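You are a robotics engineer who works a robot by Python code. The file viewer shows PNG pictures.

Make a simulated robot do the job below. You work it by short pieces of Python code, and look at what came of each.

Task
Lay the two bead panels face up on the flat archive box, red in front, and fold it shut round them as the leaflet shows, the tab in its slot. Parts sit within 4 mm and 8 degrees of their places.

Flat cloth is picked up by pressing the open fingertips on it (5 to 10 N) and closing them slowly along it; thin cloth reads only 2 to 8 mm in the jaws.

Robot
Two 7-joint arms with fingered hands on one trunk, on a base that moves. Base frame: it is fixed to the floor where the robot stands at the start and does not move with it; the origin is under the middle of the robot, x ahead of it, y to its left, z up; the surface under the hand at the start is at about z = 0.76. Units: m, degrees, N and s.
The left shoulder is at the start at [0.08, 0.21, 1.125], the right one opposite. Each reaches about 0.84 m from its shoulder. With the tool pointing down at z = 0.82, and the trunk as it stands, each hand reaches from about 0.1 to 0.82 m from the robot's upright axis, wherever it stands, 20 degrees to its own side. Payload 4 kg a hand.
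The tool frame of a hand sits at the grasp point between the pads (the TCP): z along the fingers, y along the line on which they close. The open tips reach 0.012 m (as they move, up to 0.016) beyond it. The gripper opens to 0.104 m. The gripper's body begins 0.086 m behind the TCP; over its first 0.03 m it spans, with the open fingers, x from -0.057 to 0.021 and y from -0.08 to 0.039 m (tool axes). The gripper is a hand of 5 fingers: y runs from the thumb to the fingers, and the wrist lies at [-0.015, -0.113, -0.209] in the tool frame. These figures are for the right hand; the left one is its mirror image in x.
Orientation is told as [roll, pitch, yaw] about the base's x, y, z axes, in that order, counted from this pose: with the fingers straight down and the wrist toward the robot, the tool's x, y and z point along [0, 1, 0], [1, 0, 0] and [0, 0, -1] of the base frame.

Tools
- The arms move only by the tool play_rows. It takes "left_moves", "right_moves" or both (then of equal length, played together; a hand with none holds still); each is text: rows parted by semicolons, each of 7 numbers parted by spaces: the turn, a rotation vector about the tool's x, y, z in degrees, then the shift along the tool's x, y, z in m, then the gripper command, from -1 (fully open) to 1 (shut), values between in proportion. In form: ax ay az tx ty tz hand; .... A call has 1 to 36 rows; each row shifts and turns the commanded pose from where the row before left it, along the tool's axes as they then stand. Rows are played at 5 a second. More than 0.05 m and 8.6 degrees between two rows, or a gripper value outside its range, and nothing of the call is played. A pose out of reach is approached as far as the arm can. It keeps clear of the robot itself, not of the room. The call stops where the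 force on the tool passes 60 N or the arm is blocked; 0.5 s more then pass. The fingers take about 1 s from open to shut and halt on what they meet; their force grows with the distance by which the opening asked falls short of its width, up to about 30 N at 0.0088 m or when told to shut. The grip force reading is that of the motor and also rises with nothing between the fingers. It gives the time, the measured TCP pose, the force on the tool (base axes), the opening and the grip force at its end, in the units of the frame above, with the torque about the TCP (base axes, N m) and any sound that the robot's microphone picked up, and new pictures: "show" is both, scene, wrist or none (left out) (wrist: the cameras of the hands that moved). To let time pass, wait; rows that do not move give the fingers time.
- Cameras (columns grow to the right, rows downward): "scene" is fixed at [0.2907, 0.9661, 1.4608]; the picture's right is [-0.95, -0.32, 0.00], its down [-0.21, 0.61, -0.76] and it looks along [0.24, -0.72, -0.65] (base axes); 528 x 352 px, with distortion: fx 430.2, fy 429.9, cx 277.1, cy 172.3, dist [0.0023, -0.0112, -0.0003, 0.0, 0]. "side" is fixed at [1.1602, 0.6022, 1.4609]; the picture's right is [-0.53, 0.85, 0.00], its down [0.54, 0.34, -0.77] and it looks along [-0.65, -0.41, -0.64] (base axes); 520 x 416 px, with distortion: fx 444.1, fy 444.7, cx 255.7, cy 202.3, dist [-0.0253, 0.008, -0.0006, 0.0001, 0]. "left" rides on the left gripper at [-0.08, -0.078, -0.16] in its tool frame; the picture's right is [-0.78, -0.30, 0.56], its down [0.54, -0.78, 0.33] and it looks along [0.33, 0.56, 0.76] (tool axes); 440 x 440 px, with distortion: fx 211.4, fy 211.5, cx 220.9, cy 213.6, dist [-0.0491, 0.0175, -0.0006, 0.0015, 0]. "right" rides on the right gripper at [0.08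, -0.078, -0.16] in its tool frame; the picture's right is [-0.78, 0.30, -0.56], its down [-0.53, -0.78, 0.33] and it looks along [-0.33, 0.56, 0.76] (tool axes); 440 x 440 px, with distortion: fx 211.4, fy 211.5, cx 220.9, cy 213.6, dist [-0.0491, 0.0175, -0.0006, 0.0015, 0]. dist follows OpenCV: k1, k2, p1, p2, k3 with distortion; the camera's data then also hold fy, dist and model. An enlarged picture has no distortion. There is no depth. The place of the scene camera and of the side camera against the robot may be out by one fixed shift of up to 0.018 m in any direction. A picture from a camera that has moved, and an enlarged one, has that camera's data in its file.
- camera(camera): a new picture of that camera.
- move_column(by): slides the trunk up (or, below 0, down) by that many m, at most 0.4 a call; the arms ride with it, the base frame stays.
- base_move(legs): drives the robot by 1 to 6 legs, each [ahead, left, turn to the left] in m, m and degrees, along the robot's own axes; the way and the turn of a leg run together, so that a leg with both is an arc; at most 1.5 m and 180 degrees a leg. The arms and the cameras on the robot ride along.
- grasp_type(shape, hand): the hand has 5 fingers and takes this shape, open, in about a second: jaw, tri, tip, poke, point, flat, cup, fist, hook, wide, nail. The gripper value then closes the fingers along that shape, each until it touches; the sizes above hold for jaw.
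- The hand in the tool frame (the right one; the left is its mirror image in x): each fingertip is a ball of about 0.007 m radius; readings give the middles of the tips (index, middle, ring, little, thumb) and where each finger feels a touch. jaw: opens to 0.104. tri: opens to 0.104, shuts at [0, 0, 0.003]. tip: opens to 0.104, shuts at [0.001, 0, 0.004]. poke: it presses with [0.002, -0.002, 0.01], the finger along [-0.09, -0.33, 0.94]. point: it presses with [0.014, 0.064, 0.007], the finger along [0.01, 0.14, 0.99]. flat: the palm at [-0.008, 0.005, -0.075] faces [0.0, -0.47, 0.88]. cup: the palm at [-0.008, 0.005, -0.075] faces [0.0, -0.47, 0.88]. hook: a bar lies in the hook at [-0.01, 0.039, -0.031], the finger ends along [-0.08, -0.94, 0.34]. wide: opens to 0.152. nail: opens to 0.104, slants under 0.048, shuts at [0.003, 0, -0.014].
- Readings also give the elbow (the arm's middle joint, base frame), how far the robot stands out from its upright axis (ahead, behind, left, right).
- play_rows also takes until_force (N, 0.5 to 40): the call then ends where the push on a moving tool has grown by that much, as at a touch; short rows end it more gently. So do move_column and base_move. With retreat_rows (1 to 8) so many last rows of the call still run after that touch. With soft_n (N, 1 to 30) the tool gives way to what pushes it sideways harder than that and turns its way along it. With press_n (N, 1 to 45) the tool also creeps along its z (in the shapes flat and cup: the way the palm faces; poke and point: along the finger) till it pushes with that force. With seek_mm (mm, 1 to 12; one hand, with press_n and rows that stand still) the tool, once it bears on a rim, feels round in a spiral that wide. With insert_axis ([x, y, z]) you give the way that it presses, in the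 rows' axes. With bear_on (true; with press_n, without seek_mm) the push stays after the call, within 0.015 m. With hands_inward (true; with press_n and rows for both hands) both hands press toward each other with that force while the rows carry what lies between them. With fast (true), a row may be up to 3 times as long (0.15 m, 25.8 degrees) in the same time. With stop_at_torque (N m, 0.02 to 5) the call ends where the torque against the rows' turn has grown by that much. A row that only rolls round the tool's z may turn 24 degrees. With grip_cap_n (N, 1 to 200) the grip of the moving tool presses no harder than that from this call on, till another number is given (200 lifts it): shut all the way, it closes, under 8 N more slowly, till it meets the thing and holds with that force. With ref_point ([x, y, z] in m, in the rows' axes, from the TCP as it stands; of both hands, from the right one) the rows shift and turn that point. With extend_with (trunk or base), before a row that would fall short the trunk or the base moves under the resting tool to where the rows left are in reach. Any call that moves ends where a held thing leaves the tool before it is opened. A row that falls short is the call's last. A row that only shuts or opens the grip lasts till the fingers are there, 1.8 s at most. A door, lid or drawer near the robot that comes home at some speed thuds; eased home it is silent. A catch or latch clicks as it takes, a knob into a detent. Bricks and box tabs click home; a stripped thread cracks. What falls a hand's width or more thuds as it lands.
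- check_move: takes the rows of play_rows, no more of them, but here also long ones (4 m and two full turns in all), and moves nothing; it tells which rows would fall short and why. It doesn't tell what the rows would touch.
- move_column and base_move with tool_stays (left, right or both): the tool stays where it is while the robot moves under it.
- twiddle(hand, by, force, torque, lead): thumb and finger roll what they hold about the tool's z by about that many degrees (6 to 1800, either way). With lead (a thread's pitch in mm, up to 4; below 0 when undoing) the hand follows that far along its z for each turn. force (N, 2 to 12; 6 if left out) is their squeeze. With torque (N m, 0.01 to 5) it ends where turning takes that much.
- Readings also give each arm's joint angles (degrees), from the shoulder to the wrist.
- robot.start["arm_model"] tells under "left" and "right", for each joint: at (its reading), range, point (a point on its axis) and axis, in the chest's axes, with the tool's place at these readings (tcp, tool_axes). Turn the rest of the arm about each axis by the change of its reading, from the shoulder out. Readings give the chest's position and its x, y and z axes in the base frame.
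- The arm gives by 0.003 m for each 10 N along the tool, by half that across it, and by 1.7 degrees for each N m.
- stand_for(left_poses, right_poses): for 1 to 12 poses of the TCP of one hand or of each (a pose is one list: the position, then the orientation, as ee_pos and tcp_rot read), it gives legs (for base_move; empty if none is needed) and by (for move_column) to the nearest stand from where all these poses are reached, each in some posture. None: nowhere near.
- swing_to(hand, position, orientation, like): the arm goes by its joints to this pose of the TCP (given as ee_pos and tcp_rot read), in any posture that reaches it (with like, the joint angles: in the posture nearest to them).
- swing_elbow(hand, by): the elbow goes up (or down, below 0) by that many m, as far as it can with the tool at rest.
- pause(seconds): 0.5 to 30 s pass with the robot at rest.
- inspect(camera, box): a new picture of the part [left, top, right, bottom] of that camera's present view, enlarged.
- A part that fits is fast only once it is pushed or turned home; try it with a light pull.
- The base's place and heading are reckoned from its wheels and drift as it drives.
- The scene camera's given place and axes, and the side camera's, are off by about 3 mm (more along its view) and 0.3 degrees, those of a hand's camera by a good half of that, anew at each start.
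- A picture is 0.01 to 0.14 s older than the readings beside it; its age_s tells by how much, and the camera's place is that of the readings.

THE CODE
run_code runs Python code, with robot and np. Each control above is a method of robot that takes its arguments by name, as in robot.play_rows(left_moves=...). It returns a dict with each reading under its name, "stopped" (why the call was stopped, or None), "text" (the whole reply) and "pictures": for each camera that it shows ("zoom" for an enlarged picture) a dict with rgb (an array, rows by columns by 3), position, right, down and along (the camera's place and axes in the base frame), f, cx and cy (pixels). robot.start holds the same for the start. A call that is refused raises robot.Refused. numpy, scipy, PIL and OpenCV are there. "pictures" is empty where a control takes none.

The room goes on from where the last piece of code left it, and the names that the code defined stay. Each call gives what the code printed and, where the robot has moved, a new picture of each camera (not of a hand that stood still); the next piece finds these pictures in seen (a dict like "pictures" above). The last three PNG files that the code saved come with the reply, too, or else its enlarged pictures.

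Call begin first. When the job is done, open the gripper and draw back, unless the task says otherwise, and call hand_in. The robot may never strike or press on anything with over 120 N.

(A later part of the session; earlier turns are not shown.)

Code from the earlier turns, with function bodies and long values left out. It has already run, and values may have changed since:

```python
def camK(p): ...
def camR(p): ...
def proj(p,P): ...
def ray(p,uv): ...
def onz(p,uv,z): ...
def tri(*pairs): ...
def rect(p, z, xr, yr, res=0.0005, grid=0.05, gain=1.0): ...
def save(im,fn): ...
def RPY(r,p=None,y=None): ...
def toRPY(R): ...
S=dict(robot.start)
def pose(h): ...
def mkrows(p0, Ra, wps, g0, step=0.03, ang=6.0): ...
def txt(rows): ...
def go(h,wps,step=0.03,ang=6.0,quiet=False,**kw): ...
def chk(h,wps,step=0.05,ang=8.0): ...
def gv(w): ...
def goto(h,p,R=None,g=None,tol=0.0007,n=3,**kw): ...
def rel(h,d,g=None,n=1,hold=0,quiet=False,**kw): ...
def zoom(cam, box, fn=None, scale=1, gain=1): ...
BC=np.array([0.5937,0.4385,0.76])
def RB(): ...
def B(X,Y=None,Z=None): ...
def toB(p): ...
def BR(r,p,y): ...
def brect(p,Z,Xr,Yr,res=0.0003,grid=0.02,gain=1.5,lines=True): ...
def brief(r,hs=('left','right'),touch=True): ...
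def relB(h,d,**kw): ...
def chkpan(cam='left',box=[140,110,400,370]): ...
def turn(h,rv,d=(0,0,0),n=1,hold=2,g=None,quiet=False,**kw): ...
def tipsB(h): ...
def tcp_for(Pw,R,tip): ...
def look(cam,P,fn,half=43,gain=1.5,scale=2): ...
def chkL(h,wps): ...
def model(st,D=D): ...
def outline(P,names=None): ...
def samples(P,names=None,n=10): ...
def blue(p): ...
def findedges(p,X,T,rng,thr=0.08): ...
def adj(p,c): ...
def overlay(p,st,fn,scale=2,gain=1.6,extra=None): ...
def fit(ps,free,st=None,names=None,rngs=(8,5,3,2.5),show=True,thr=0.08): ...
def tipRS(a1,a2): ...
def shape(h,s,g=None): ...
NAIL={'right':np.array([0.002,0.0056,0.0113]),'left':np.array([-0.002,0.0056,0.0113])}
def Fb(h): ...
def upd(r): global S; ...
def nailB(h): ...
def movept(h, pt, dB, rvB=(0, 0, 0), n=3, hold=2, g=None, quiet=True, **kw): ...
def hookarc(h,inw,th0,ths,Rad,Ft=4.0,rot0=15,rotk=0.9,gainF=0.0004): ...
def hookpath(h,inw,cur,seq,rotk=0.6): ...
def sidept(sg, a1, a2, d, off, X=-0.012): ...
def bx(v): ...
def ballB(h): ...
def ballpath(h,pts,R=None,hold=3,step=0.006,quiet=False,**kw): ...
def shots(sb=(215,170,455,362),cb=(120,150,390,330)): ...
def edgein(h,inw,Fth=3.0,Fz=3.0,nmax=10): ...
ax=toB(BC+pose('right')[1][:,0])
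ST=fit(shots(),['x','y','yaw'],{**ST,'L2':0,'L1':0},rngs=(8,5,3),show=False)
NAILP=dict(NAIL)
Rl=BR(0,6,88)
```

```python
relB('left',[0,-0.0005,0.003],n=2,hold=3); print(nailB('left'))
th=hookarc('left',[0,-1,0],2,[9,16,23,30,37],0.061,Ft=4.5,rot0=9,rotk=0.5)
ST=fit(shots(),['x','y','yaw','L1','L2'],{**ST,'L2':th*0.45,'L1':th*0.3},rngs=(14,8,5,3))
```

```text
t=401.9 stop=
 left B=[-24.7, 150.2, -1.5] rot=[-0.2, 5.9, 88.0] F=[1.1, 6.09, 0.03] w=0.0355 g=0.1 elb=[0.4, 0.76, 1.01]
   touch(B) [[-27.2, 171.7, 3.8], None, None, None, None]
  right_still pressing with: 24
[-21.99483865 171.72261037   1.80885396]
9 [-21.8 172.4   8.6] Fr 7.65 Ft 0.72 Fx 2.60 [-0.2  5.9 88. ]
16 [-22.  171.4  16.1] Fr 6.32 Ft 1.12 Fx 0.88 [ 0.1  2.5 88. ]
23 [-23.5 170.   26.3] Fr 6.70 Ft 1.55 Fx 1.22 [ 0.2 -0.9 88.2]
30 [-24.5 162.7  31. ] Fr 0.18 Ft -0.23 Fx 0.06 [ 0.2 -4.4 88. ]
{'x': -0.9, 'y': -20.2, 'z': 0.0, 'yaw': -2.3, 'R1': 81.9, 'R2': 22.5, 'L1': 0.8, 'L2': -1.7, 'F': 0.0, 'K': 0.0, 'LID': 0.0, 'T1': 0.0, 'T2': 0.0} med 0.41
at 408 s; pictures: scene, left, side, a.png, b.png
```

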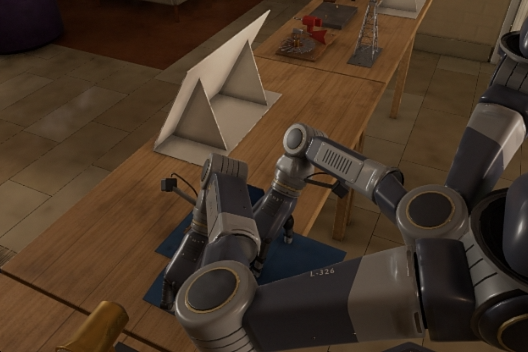

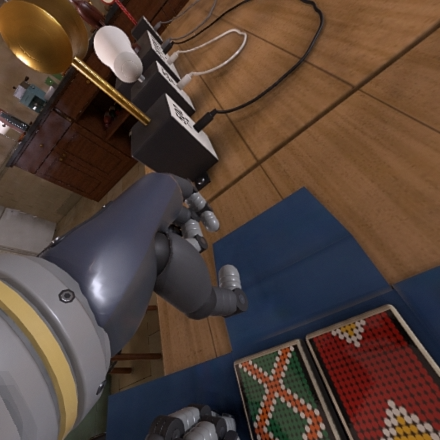

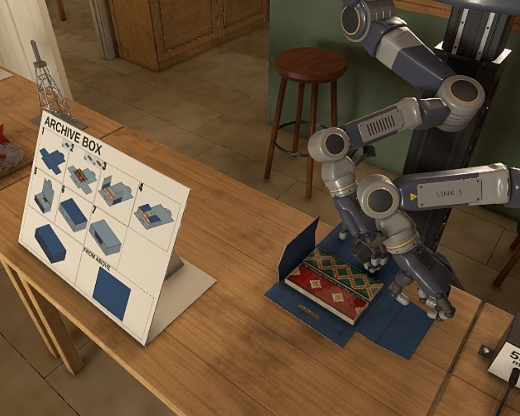

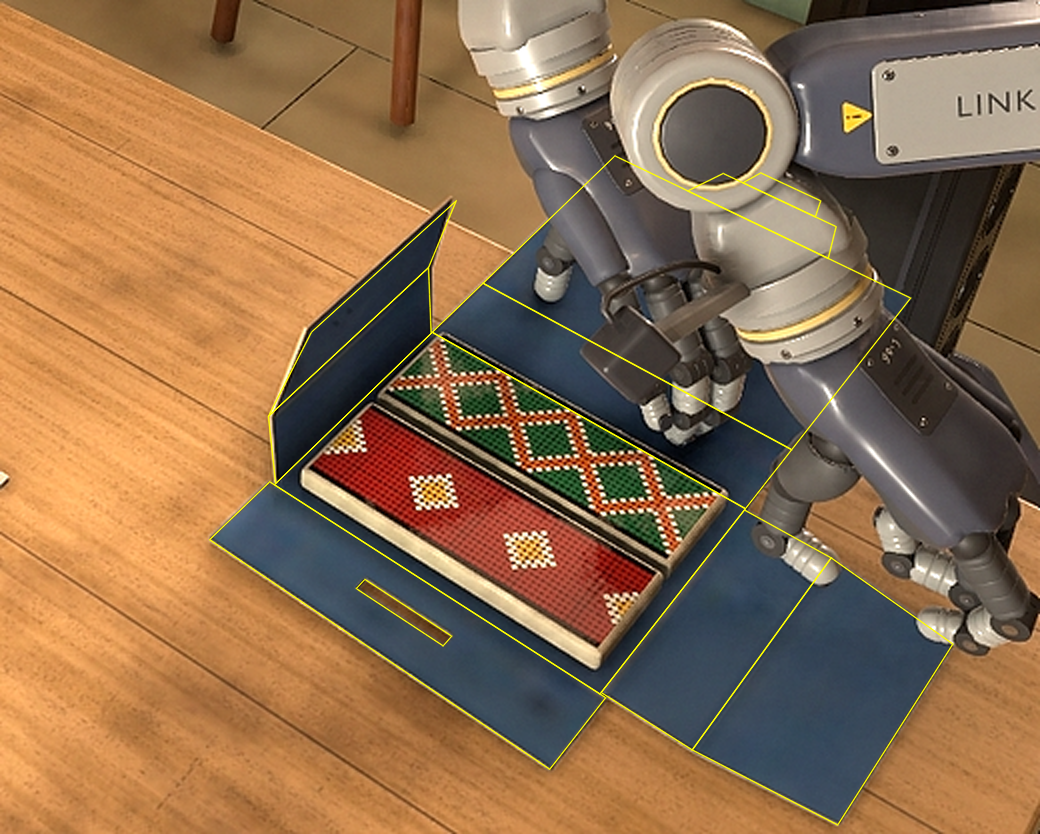

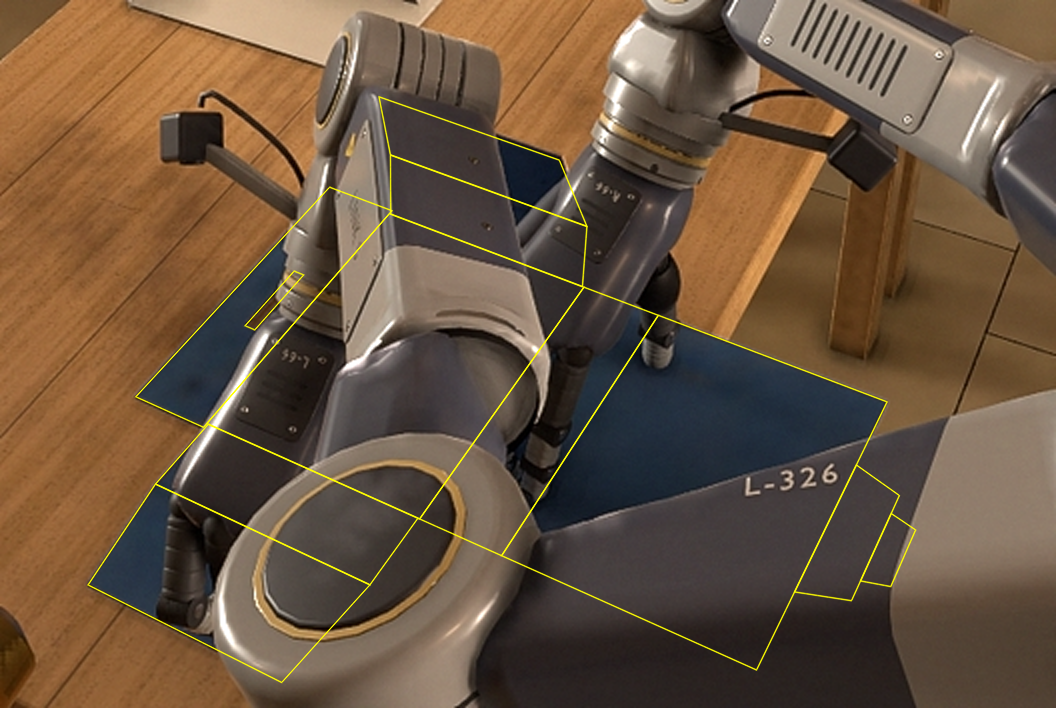

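```python
ST.update(L1=0,L2=0)
Rl=BR(0,8,88)
go('left',[(tcp_for(bx([-0.03,0.198,0.03]),Rl,NAIL['left']),Rl,None),(tcp_for(bx([-0.03,0.197,0.007]),Rl,NAIL['left']),Rl,None)],step=0.01,quiet=True)
relB('left',[0,0,-0.012],n=12,until_force=1.5,quiet=True); print(nailB('left'))
ok=edgein('left',[0,-1,0],Fth=2.3,Fz=2.5,nmax=12)
def liftpath(h,inw,seq,Ft=4.0,cur=(0,0),gain=0.0003):
    inw=np.array(inw,float); up=np.array([0,0,1.])
    for nx in seq:
        d=tipRS(*nx)-tipRS(*cur); cur=nx; F=Fb(h); Fi=-F@inw
        corr=np.clip((Ft-Fi)*gain,-0.001,0.001) if nx[1]<20 else 0
        r=movept(h,NAIL[h],-inw*(d[0]-corr)+up*d[1],n=3,hold=2); F=Fb(h)
        print(nx,nailB(h).round(1),F.round(2))
        if r['stopped'] or np.linalg.norm(F)<0.6 or np.linalg.norm(F)>10: return cur,False
    return cur,True
if ok:
    relB('left',[0,-0.0003,0.003],n=2,hold=2,quiet=True); print(nailB('left'),Fb('left'))
    cur,ok=liftpath('left',[0,-1,0],[(3,5),(7,10),(10,16),(11,23)])
ST=fit(shots(),['x','y','yaw','L1','L2'],{**ST,'L2':cur[1]*ok,'L1':cur[0]*ok},rngs=(14,8,5,3))
```

```text
[-20.58222704 179.70986131  -1.25227787]
[-22.4 177.4  -0.8] [0.07 0.18 0.59]
[-21.9 176.   -0.8] [-0.18  0.95  3.1 ]
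[-20.9 175.8  -1. ] [-0.29  0.58  2.86]
[-20.9 173.8  -0.7] [-0.11  1.28  3.06]
[-21.7 171.3  -0.7] [0.51 0.93 1.36]
[-2.050e+01  1.717e+02 -1.000e-01] [0.39 2.25 2.35]
[-20.4 171.2   0.2] [-0.    3.52  3.05]
[-20.95450691 172.03641337  -0.2801684 ] [-0.08370364  3.60072127  0.07      ]
(3, 5) [-20.7 171.7  11.5] [-0.43  4.48  0.08]
(7, 10) [-21.4 169.6  25.3] [0.62 4.38 0.29]
(10, 16) [-21.3 164.3  35. ] [0.8  3.5  0.68]
(11, 23) [-22.  162.1  44.4] [-0.18  2.85  0.47]
{'x': -0.7, 'y': -20.5, 'z': 0.0, 'yaw': -2.6, 'R1': 81.9, 'R2': 22.5, 'L1': 15.1, 'L2': 16.8, 'F': 0.0, 'K': 0.0, 'LID': 0.0, 'T1': 0.0, 'T2': 0.0} med 0.4
at 427 s; pictures: scene, left, side, a.png, b.png
```

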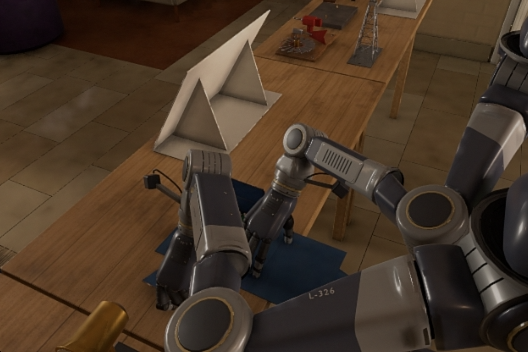

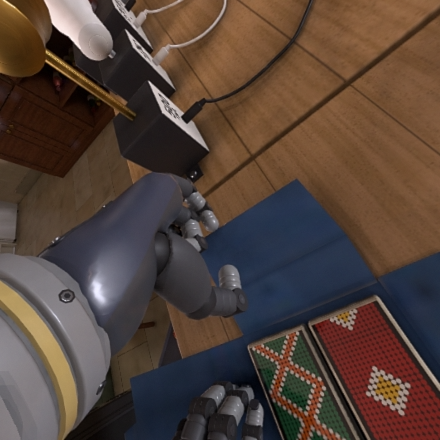

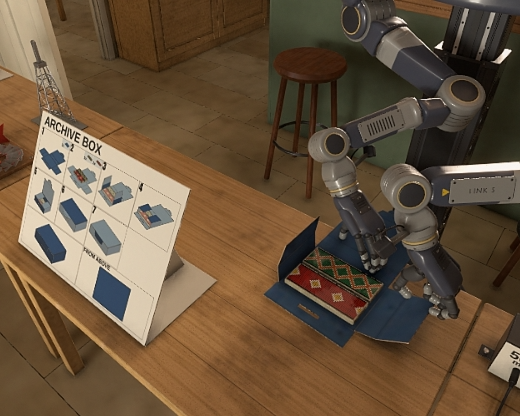

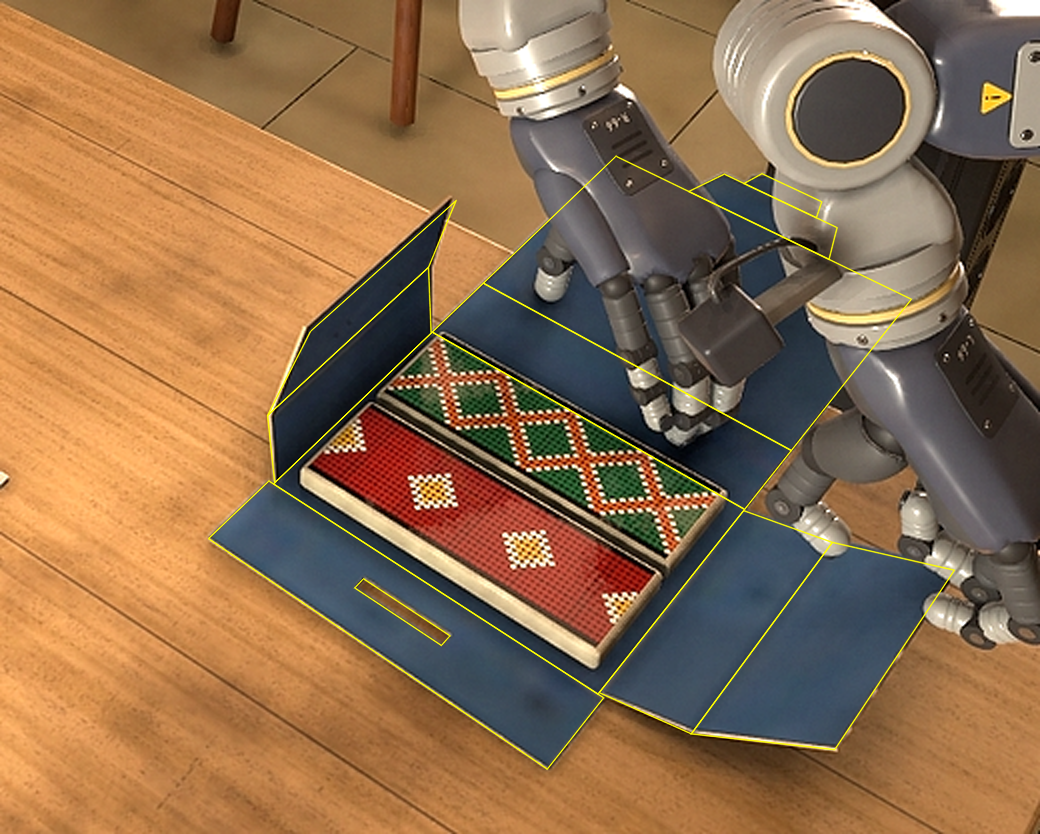

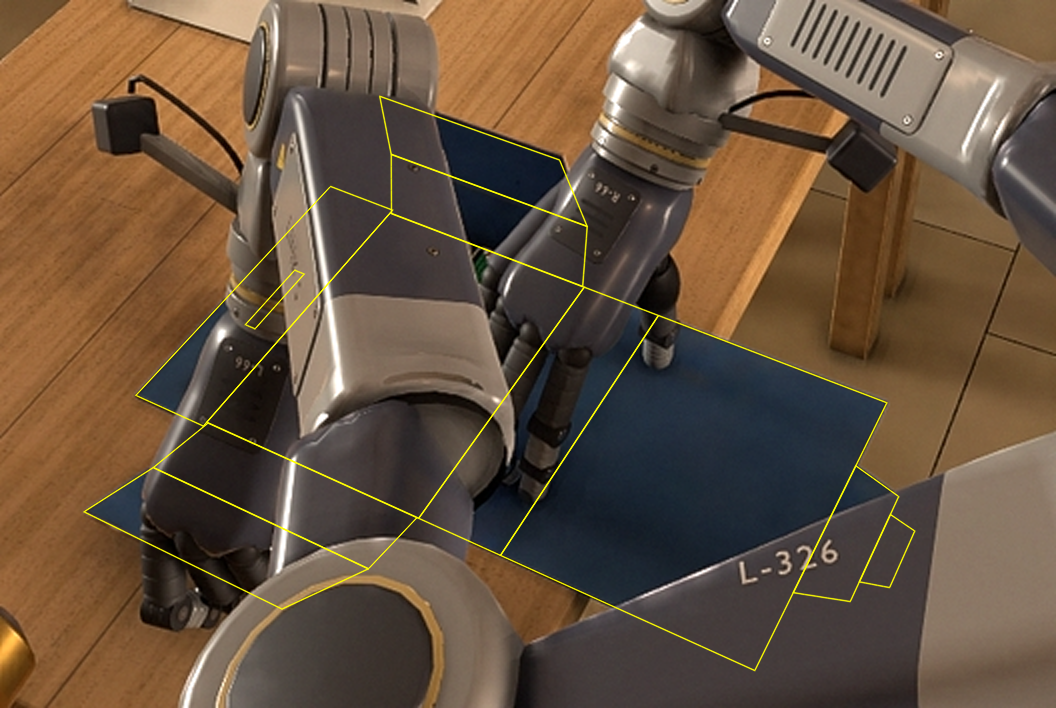

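```python
cur,ok=liftpath('left',[0,-1,0],[(13,27),(12,36),(11,45)],cur=(15.1,16.8))
if ok:
    upd(robot.pause(seconds=4)); print(Fb('left'))
ST=fit(shots(),['x','y','yaw','L1','L2'],{**ST,'L2':cur[1] if np.linalg.norm(Fb('left'))>0.6 else 10,'L1':cur[0]*ok},rngs=(20,14,8,5,3))
```

```text
(13, 27) [-22.2 155.2  49.4] [ 0.11 -0.41 -0.03]
{'x': -1.0, 'y': -20.4, 'z': 0.0, 'yaw': -2.6, 'R1': 81.9, 'R2': 22.5, 'L1': 1.3, 'L2': -2.0, 'F': 0.0, 'K': 0.0, 'LID': 0.0, 'T1': 0.0, 'T2': 0.0} med 0.66
at 428 s; pictures: scene, left, side, a.png, b.png
```

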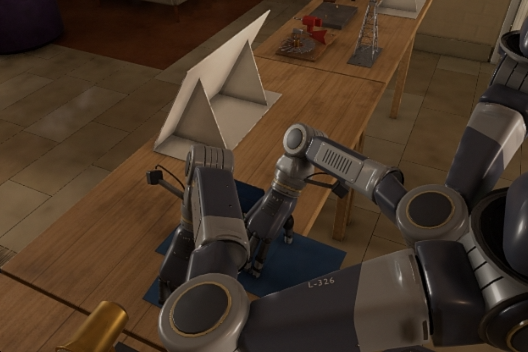

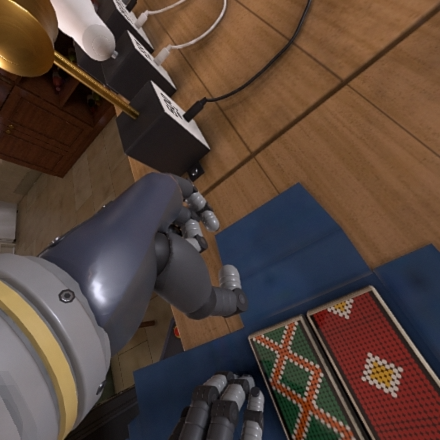

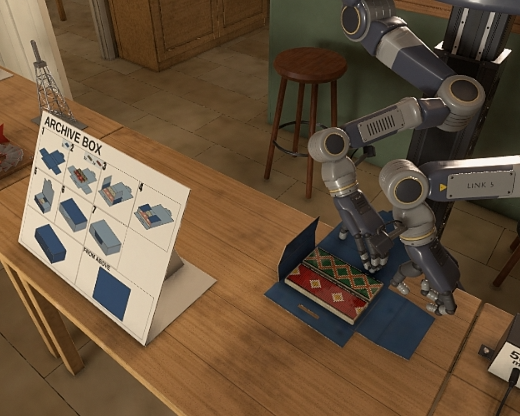

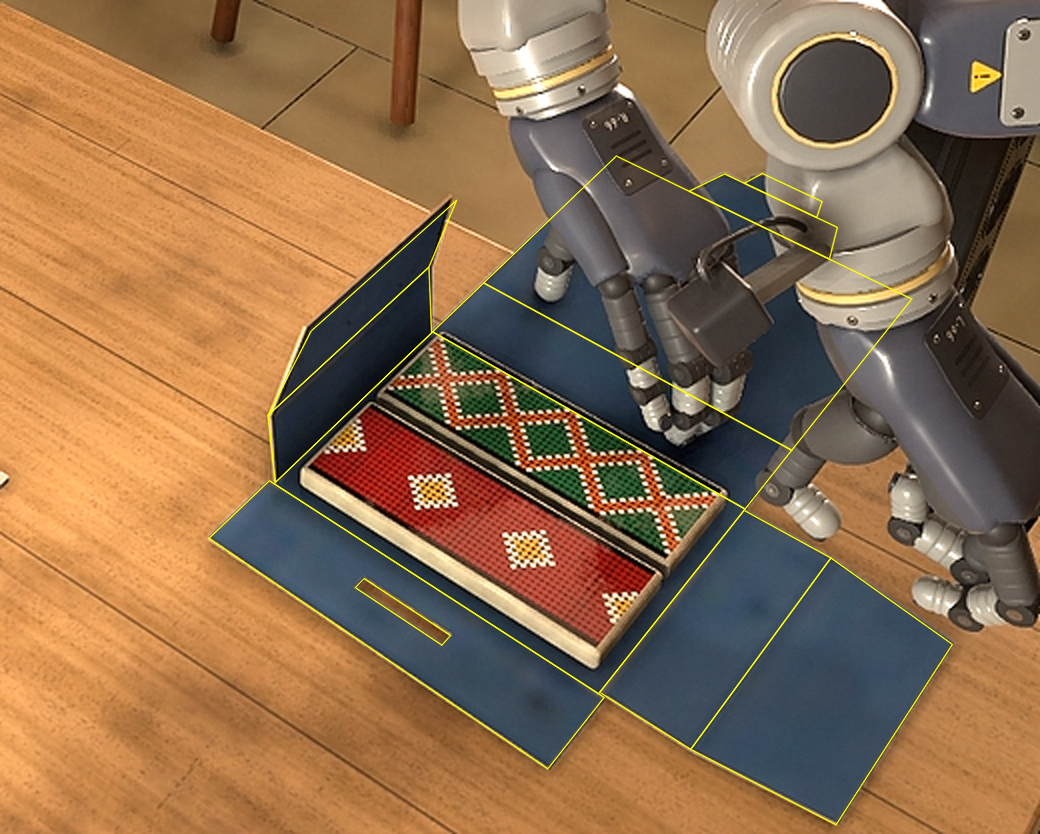

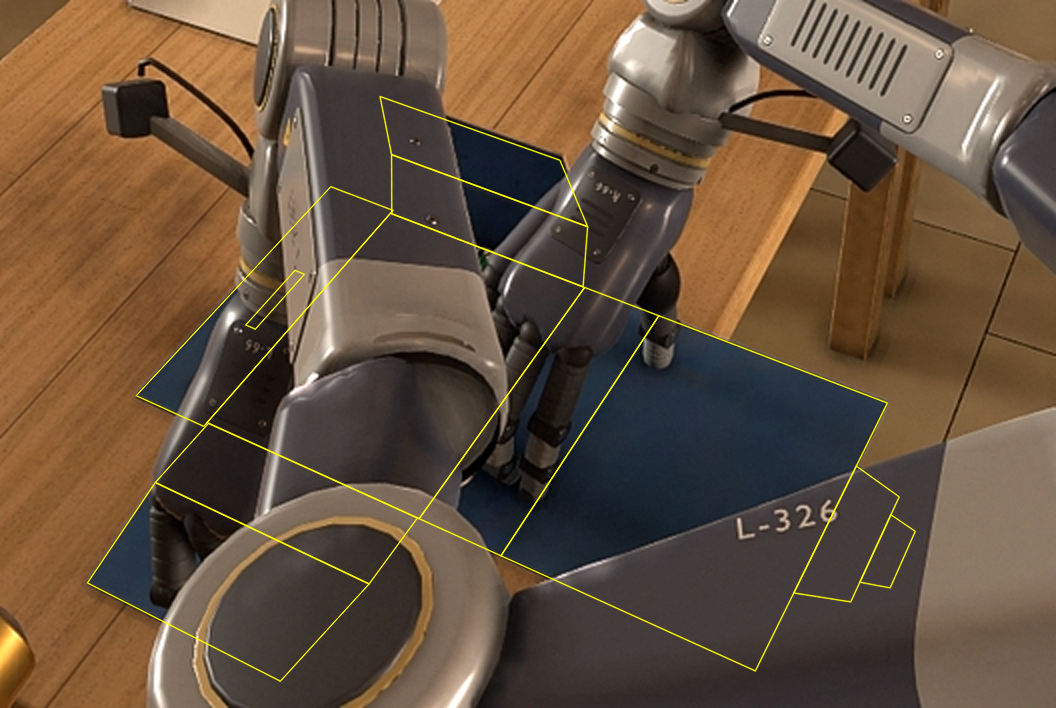

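```python
ST.update(L1=0,L2=0)
shape('left','poke',1); NAIL['left']=NAILP['left'] if False else np.array([-0.002,0.0032,0.011])
Rl=BR(0,30,88)
go('left',[(tcp_for(bx([-0.025,0.199,0.03]),Rl,NAIL['left']),Rl,None),(tcp_for(bx([-0.025,0.199,0.007]),Rl,NAIL['left']),Rl,None)],step=0.01)
relB('left',[0,0,-0.012],n=12,until_force=1.5); print(nailB('left'))
look('side',bx([0.03,0.18,0.0]),'a.png',half=43)
look('right',bx([-0.04,0.18,0.0]),'b.png',half=36,gain=2)
```

```text
t=432.9 stop=
 left B=[-19.1, 181.9, 17.4] rot=[-0.3, 29.9, 88.0] F=[0.42, -0.16, -0.4] w=0.0000 g=0.1 elb=[0.36, 0.84, 1.02]
  right_still pressing with: 24
t=435.2 stop=stopped in row 9 (left hand): the force on the tool changed by as much as was asked; the commanded pose now li
 left B=[-16.8, 181.8, 11.6] rot=[-0.3, 29.9, 88.0] F=[-0.04, -0.61, 0.8] w=0.0000 g=0.0 elb=[0.36, 0.84, 1.02]
   touch(B) [[-11.4, 179.2, 0.2], None, None, None, None]
  right_still pressing with: 24
  stopped in row 9 (left hand): the force on the tool changed by as much as was asked; the commanded pose now lies on the row's line, as far along as the tool got
[-14.87536108 179.06152458   0.47818379]
at 435 s; pictures: scene, left, side, a.png, b.png
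```

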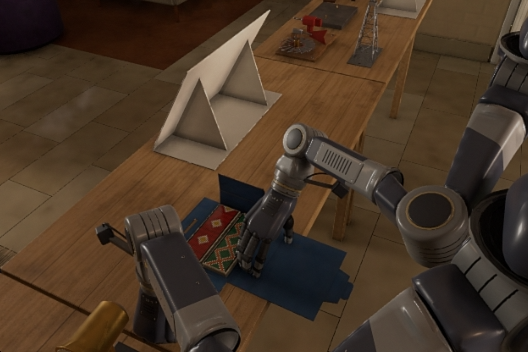

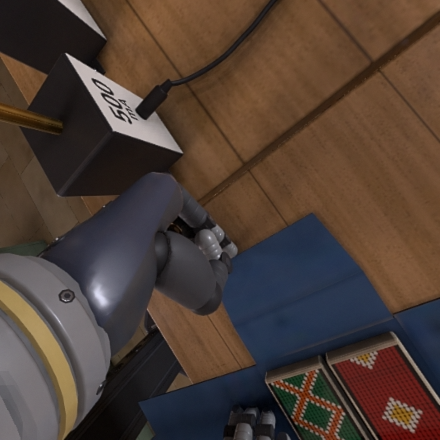

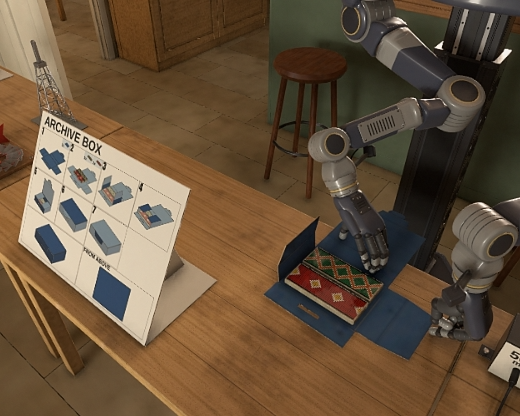

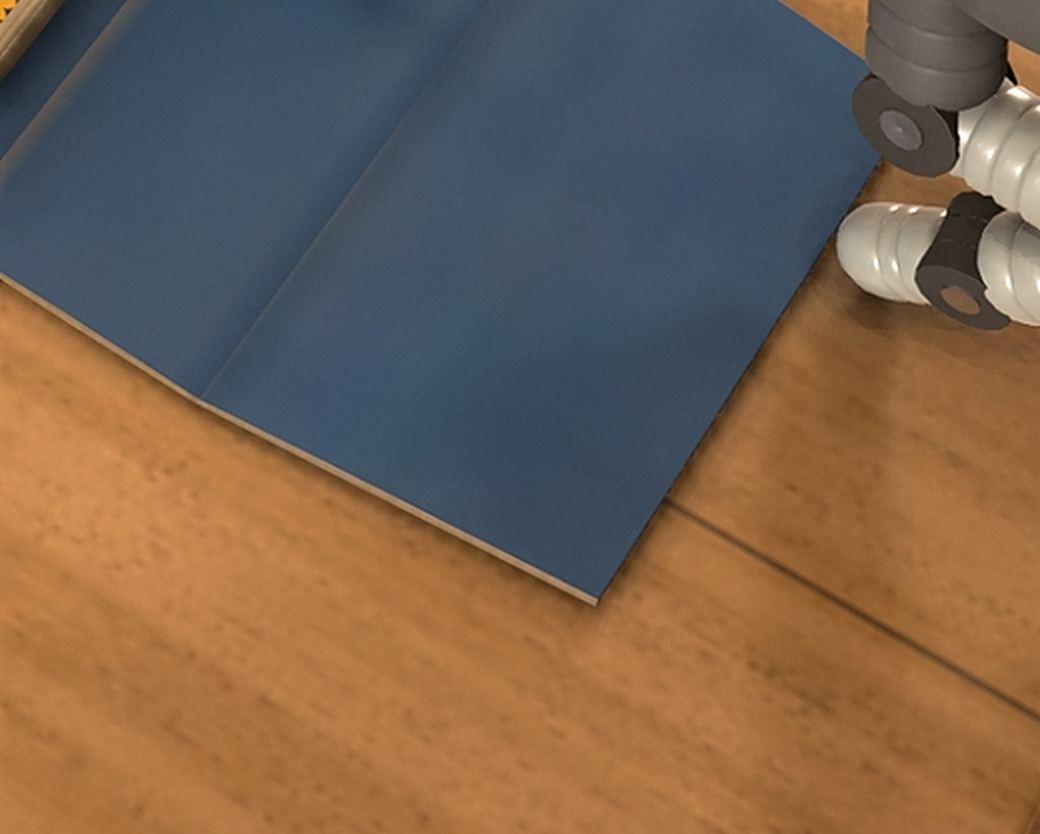

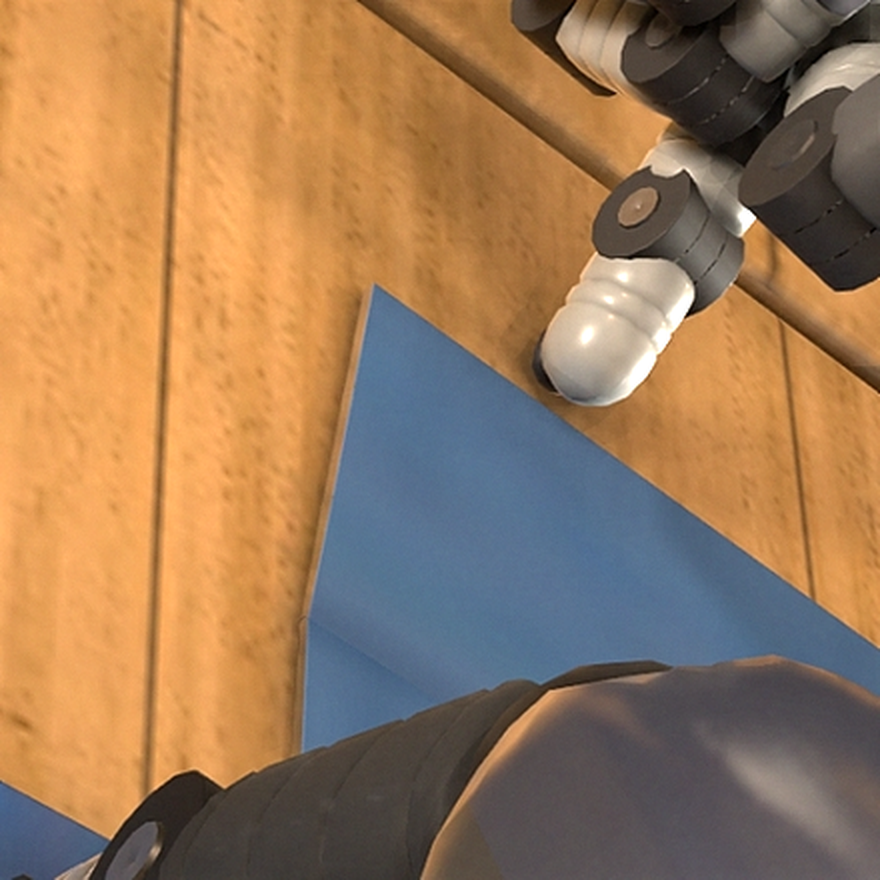

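```python
ok=edgein('left',[0,-1,0],Fth=3.0,Fz=3.0,nmax=10); print(S['left_fingertips'][0])
if ok:
    for i in range(2):
        relB('left',[0,-0.001,0.0015],n=2,hold=2,quiet=True); print(nailB('left').round(1),Fb('left').round(2),S['left_fingertips'][0])
look('right',bx([-0.04,0.18,0.0]),'b.png',half=36,gain=2)
```

```text
[-16.5 176.6   1.5] [-0.16 -0.13  0.54]
[-16.4 176.   -0.4] [-0.08  0.22  1.09]
[-15.  176.4   2.2] [-0.31  1.51  5.03]
[-14.7 173.3   1. ] [-0.67  1.39  4.71]
[-14.5 171.   -0. ] [0.01 1.18 2.9 ]
[-16.8 173.1  -0.3] [0.6  2.15 0.88]
[-15.5 172.7  -1.5] [1.03 6.09 0.39]
[-0.0041, -0.0054, 0.0012]
[-15.1 171.3  -0. ] [2.03 4.82 0.  ] [-0.0029, -0.0028, 0.0016]
[-17.6 173.1   0.2] [0.76 6.17 0.43] [-0.0041, -0.0035, 0.0]
at 449 s; pictures: scene, left, side, b.png
```

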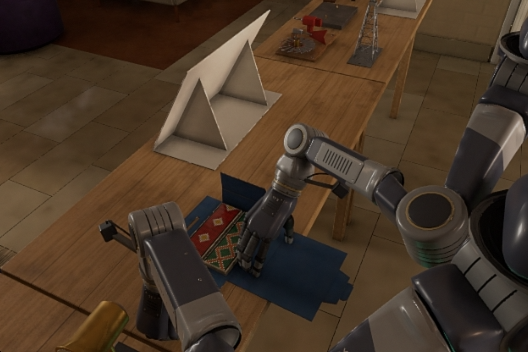

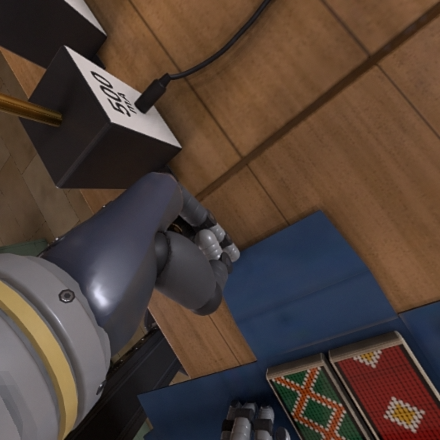

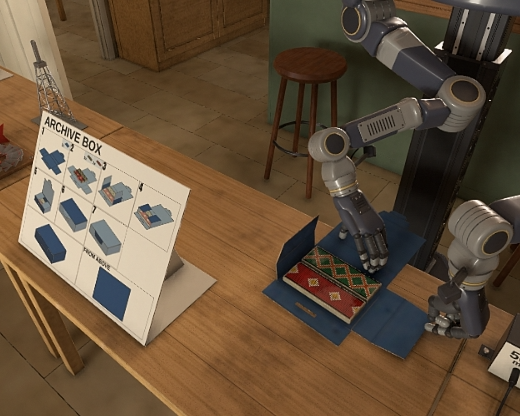

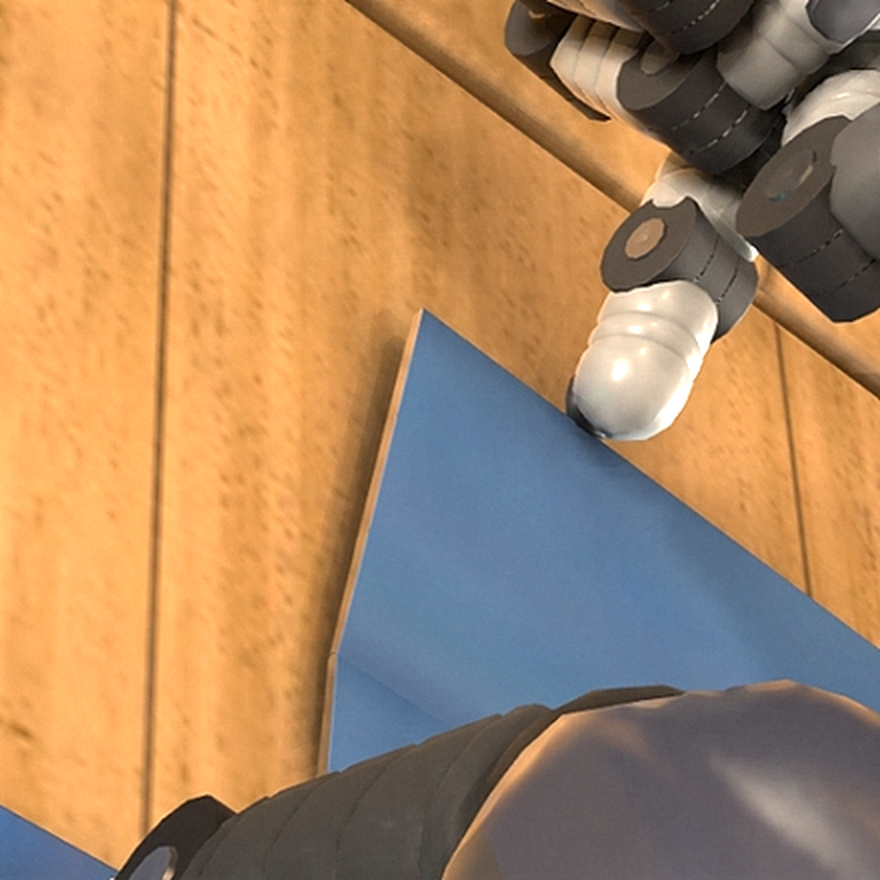

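```python
cur,ok=liftpath('left',[0,-1,0],[(3,5),(7,10),(10,16)],Ft=4.5,cur=(0.5,1))
ST=fit(shots(),['x','y','yaw','L1','L2'],{**ST,'L2':cur[1]*ok,'L1':cur[0]*ok,'yaw':-3.5},rngs=(20,14,8,5,3))
look('right',tcp_for(pose('left')[0],pose('left')[1],-NAIL['left']),'c.png',half=36,gain=2)
```

```text
(3, 5) [-17.  171.1   9.3] [2.04 5.18 0.21]
(7, 10) [-16.9 168.2  22.4] [0.24 4.24 0.31]
(10, 16) [-17.2 164.7  32.6] [0.63 4.44 1.37]
{'x': -1.0, 'y': -25.3, 'z': 0.0, 'yaw': -4.1, 'R1': 81.9, 'R2': 22.5, 'L1': 12.6, 'L2': 14.1, 'F': 0.0, 'K': 0.0, 'LID': 0.0, 'T1': 0.0, 'T2': 0.0} med 0.69
at 452 s; pictures: scene, left, side, a.png, b.png, c.png
```

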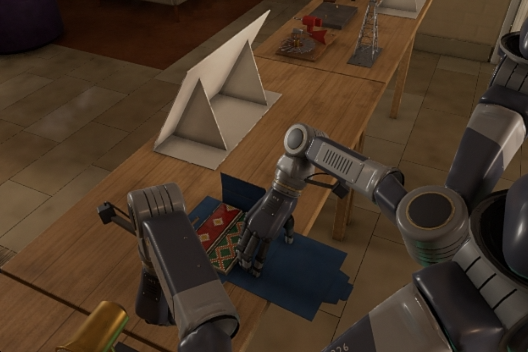

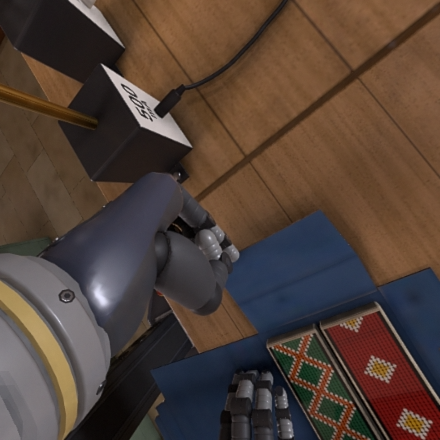

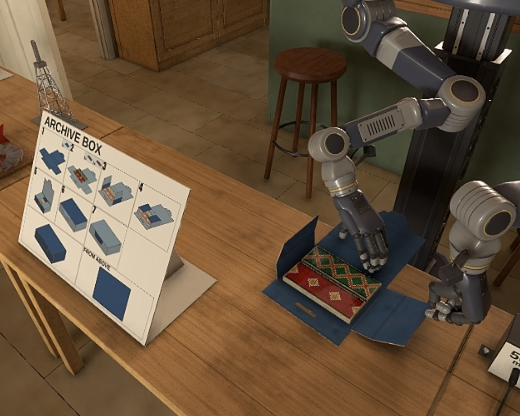

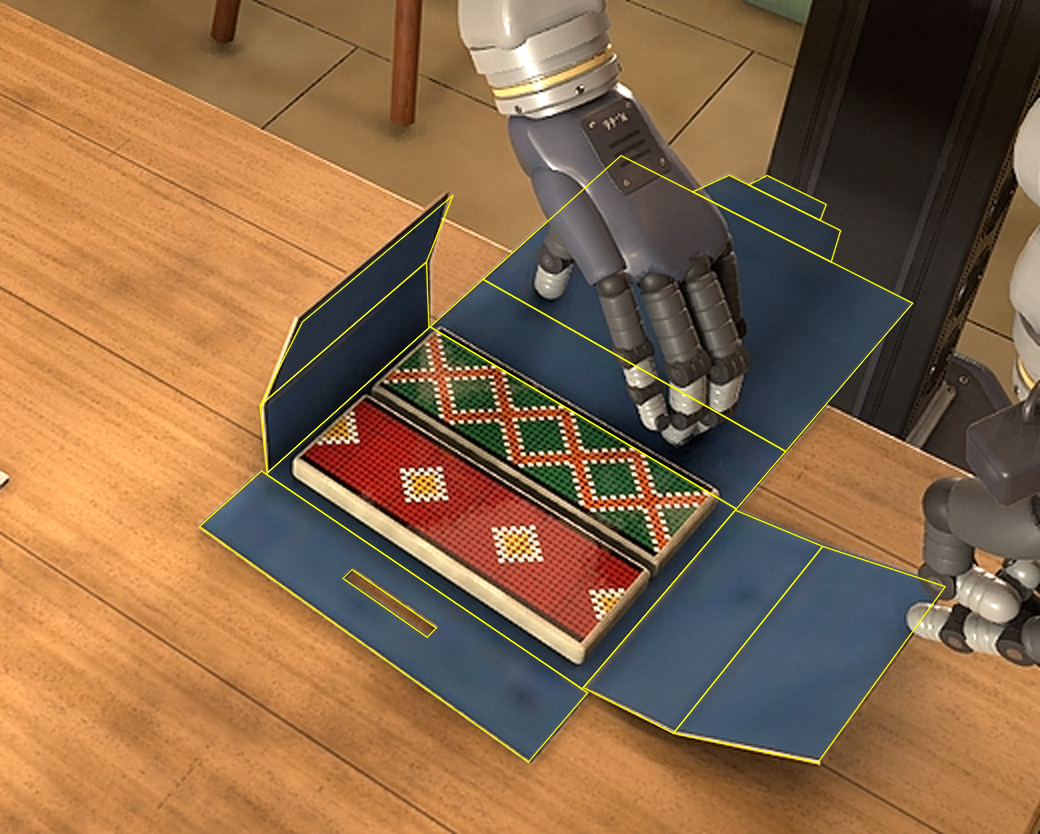

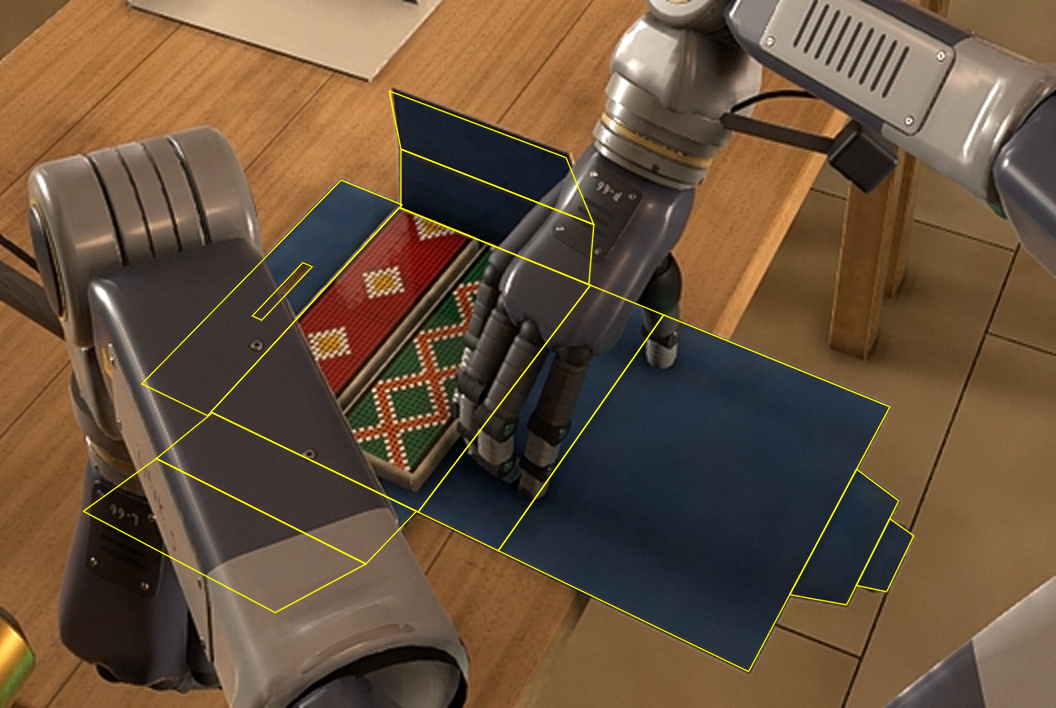

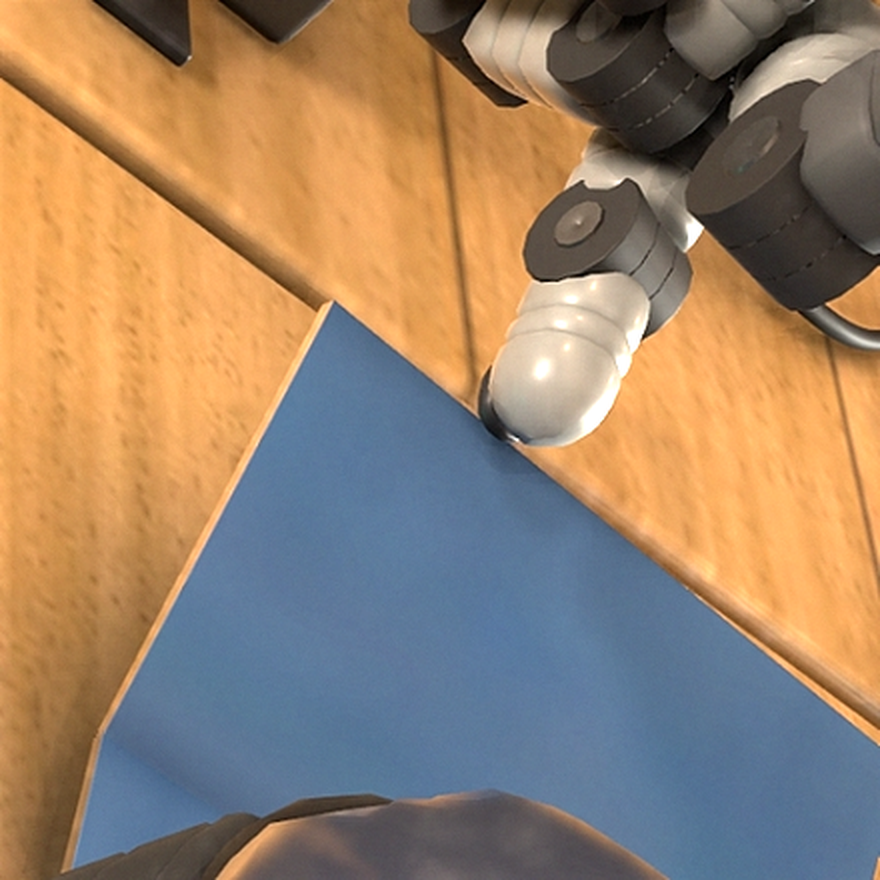

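```python
cur=(12.6,14.1)
for nx in [(10.5,24),(9,32),(8,39),(7,45)]:
    cur=hookpath('left',[0.07,-1,0],cur,[nx],0.7)
    if np.linalg.norm(Fb('left'))<0.5: break
    if nx[1]>30:
        upd(robot.pause(seconds=2)); print(Fb('left'))
        if np.linalg.norm(Fb('left'))<0.5: break
held=np.linalg.norm(Fb('left'))>0.5
ST=fit(shots(),['x','y','yaw','L1','L2'],{**ST,'L2':cur[1] if held else 8,'L1':cur[0]*held},rngs=(20,14,8,5,3))
```

```text
(10.5, 24) [-16.1 158.3  41.5] Fr 0.30 Ft -0.20 Fx 0.47 [ 0.3 24.5 88. ]
(9, 32) [-17.2 153.3  43.6] Fr 0.06 Ft 0.12 Fx 0.14 [ 0.9 20.2 88.2]
{'x': -1.0, 'y': -25.1, 'z': 0.0, 'yaw': -4.0, 'R1': 81.9, 'R2': 22.5, 'L1': 2.4, 'L2': -3.6, 'F': 0.0, 'K': 0.0, 'LID': 0.0, 'T1': 0.0, 'T2': 0.0} med 0.69
at 455 s; pictures: scene, left, side, a.png, b.png
```

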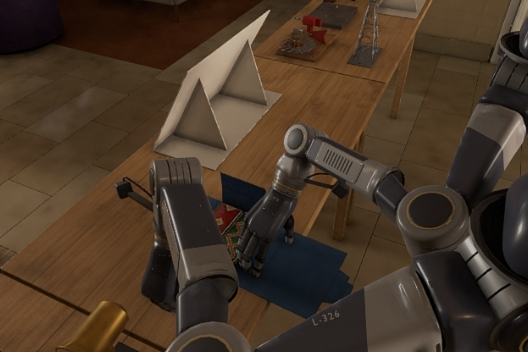

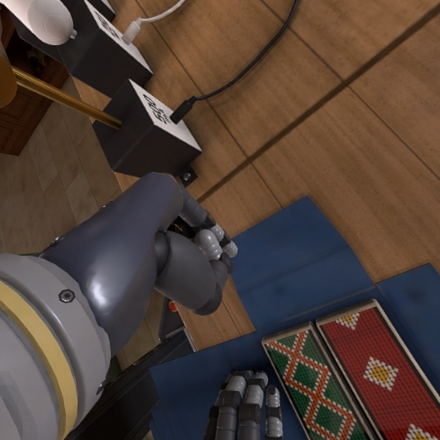

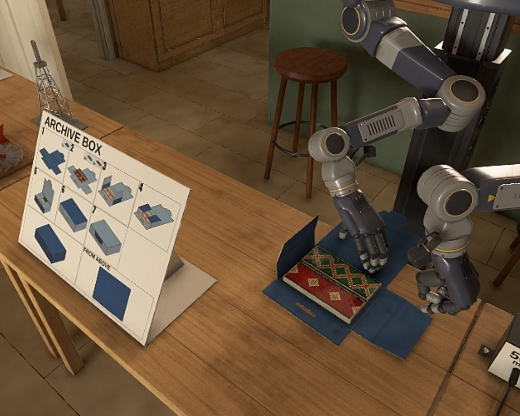

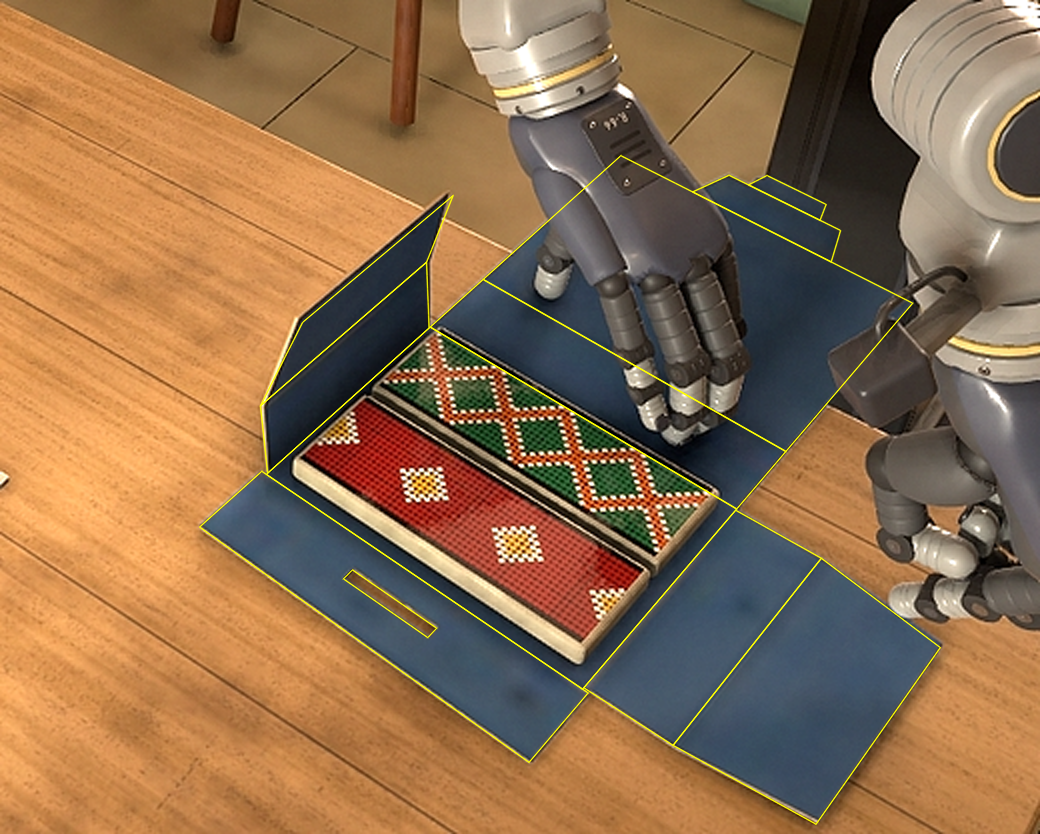

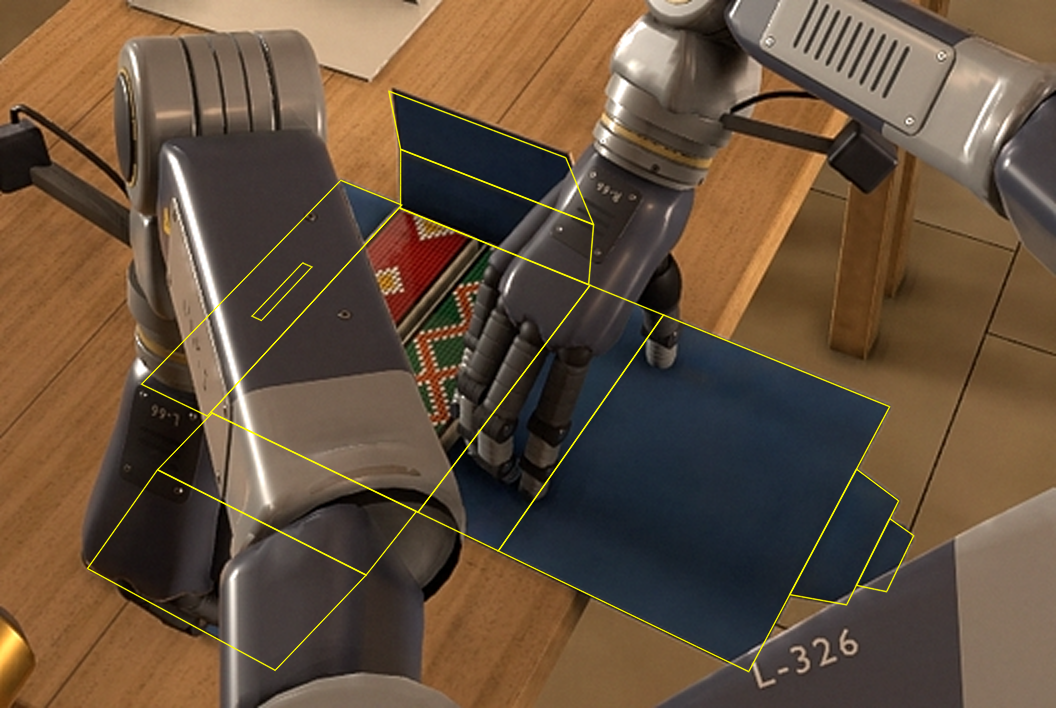

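```python
ST.update(L1=0,L2=0)
relB('right',[0,0,0],n=1,hold=7,press_n=35,bear_on=True)
shape('left','nail',gv(0.035)); NAIL['left']=np.array([-0.002,0.0211,-0.0055])
ST=fit(shots(),['x','y','yaw'],ST,rngs=(8,5,3),show=False)
inwL=toB(bx([0,-1,0]))-toB(bx([0,0,0])); Rl=BR(0,7,90+ST['yaw'])
go('left',[(tcp_for(bx([-0.042,0.198,0.03]),Rl,NAIL['left']),Rl,None),(tcp_for(bx([-0.042,0.197,0.007]),Rl,NAIL['left']),Rl,None)],step=0.01,quiet=True)
relB('left',[0,0,-0.012],n=12,until_force=1.5,quiet=True); print(nailB('left'))
ok=edgein('left',inwL,Fth=4.5,Fz=3,nmax=14)
look('right',bx([-0.04,0.18,0.0]),'b.png',half=36,gain=2)
```

```text
t=456.6 stop=
 right B=[-118.5, -18.7, 11.9] rot=[-0.7, -1.8, 74.6] F=[-0.53, -2.06, 33.58] w=0.0907 g=0.1 elb=[0.21, 0.5, 1.02]
   touch(B) [None, [-96.0, 33.4, 2.4], None, None, [-139.0, -76.9, 1.3]]
  right_still pressing with: 35
{'x': -1.1, 'y': -25.0, 'z': 0.0, 'yaw': -4.0, 'R1': 81.9, 'R2': 22.5, 'L1': 0, 'L2': 0, 'F': 0.0, 'K': 0.0, 'LID': 0.0, 'T1': 0.0, 'T2': 0.0} med 0.68
[-28.19352346 174.23828948  -0.19931398]
[-27.7 175.   -0.9] [-0.36 -0.12  1.47]
[-28.5 173.7  -1.7] [-0.13  0.91  3.17]
[-28.3 171.2  -0.9] [-0.55  0.35  1.95]
[-28.3 169.8  -1.3] [0.16 0.57 1.8 ]
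[-27.6 169.7  -0.6] [-0.57  1.78  2.97]
[-27.6 169.7  -0.8] [-0.53  2.35  2.62]
[-27.8 169.3  -0.7] [0.82 2.87 2.33]
[-28.8 168.7  -1.1] [-0.58  4.45  2.58]
[-28.9 168.5  -1.1] [0.19 7.17 3.39]
at 476 s; pictures: scene, left, side, b.png
```

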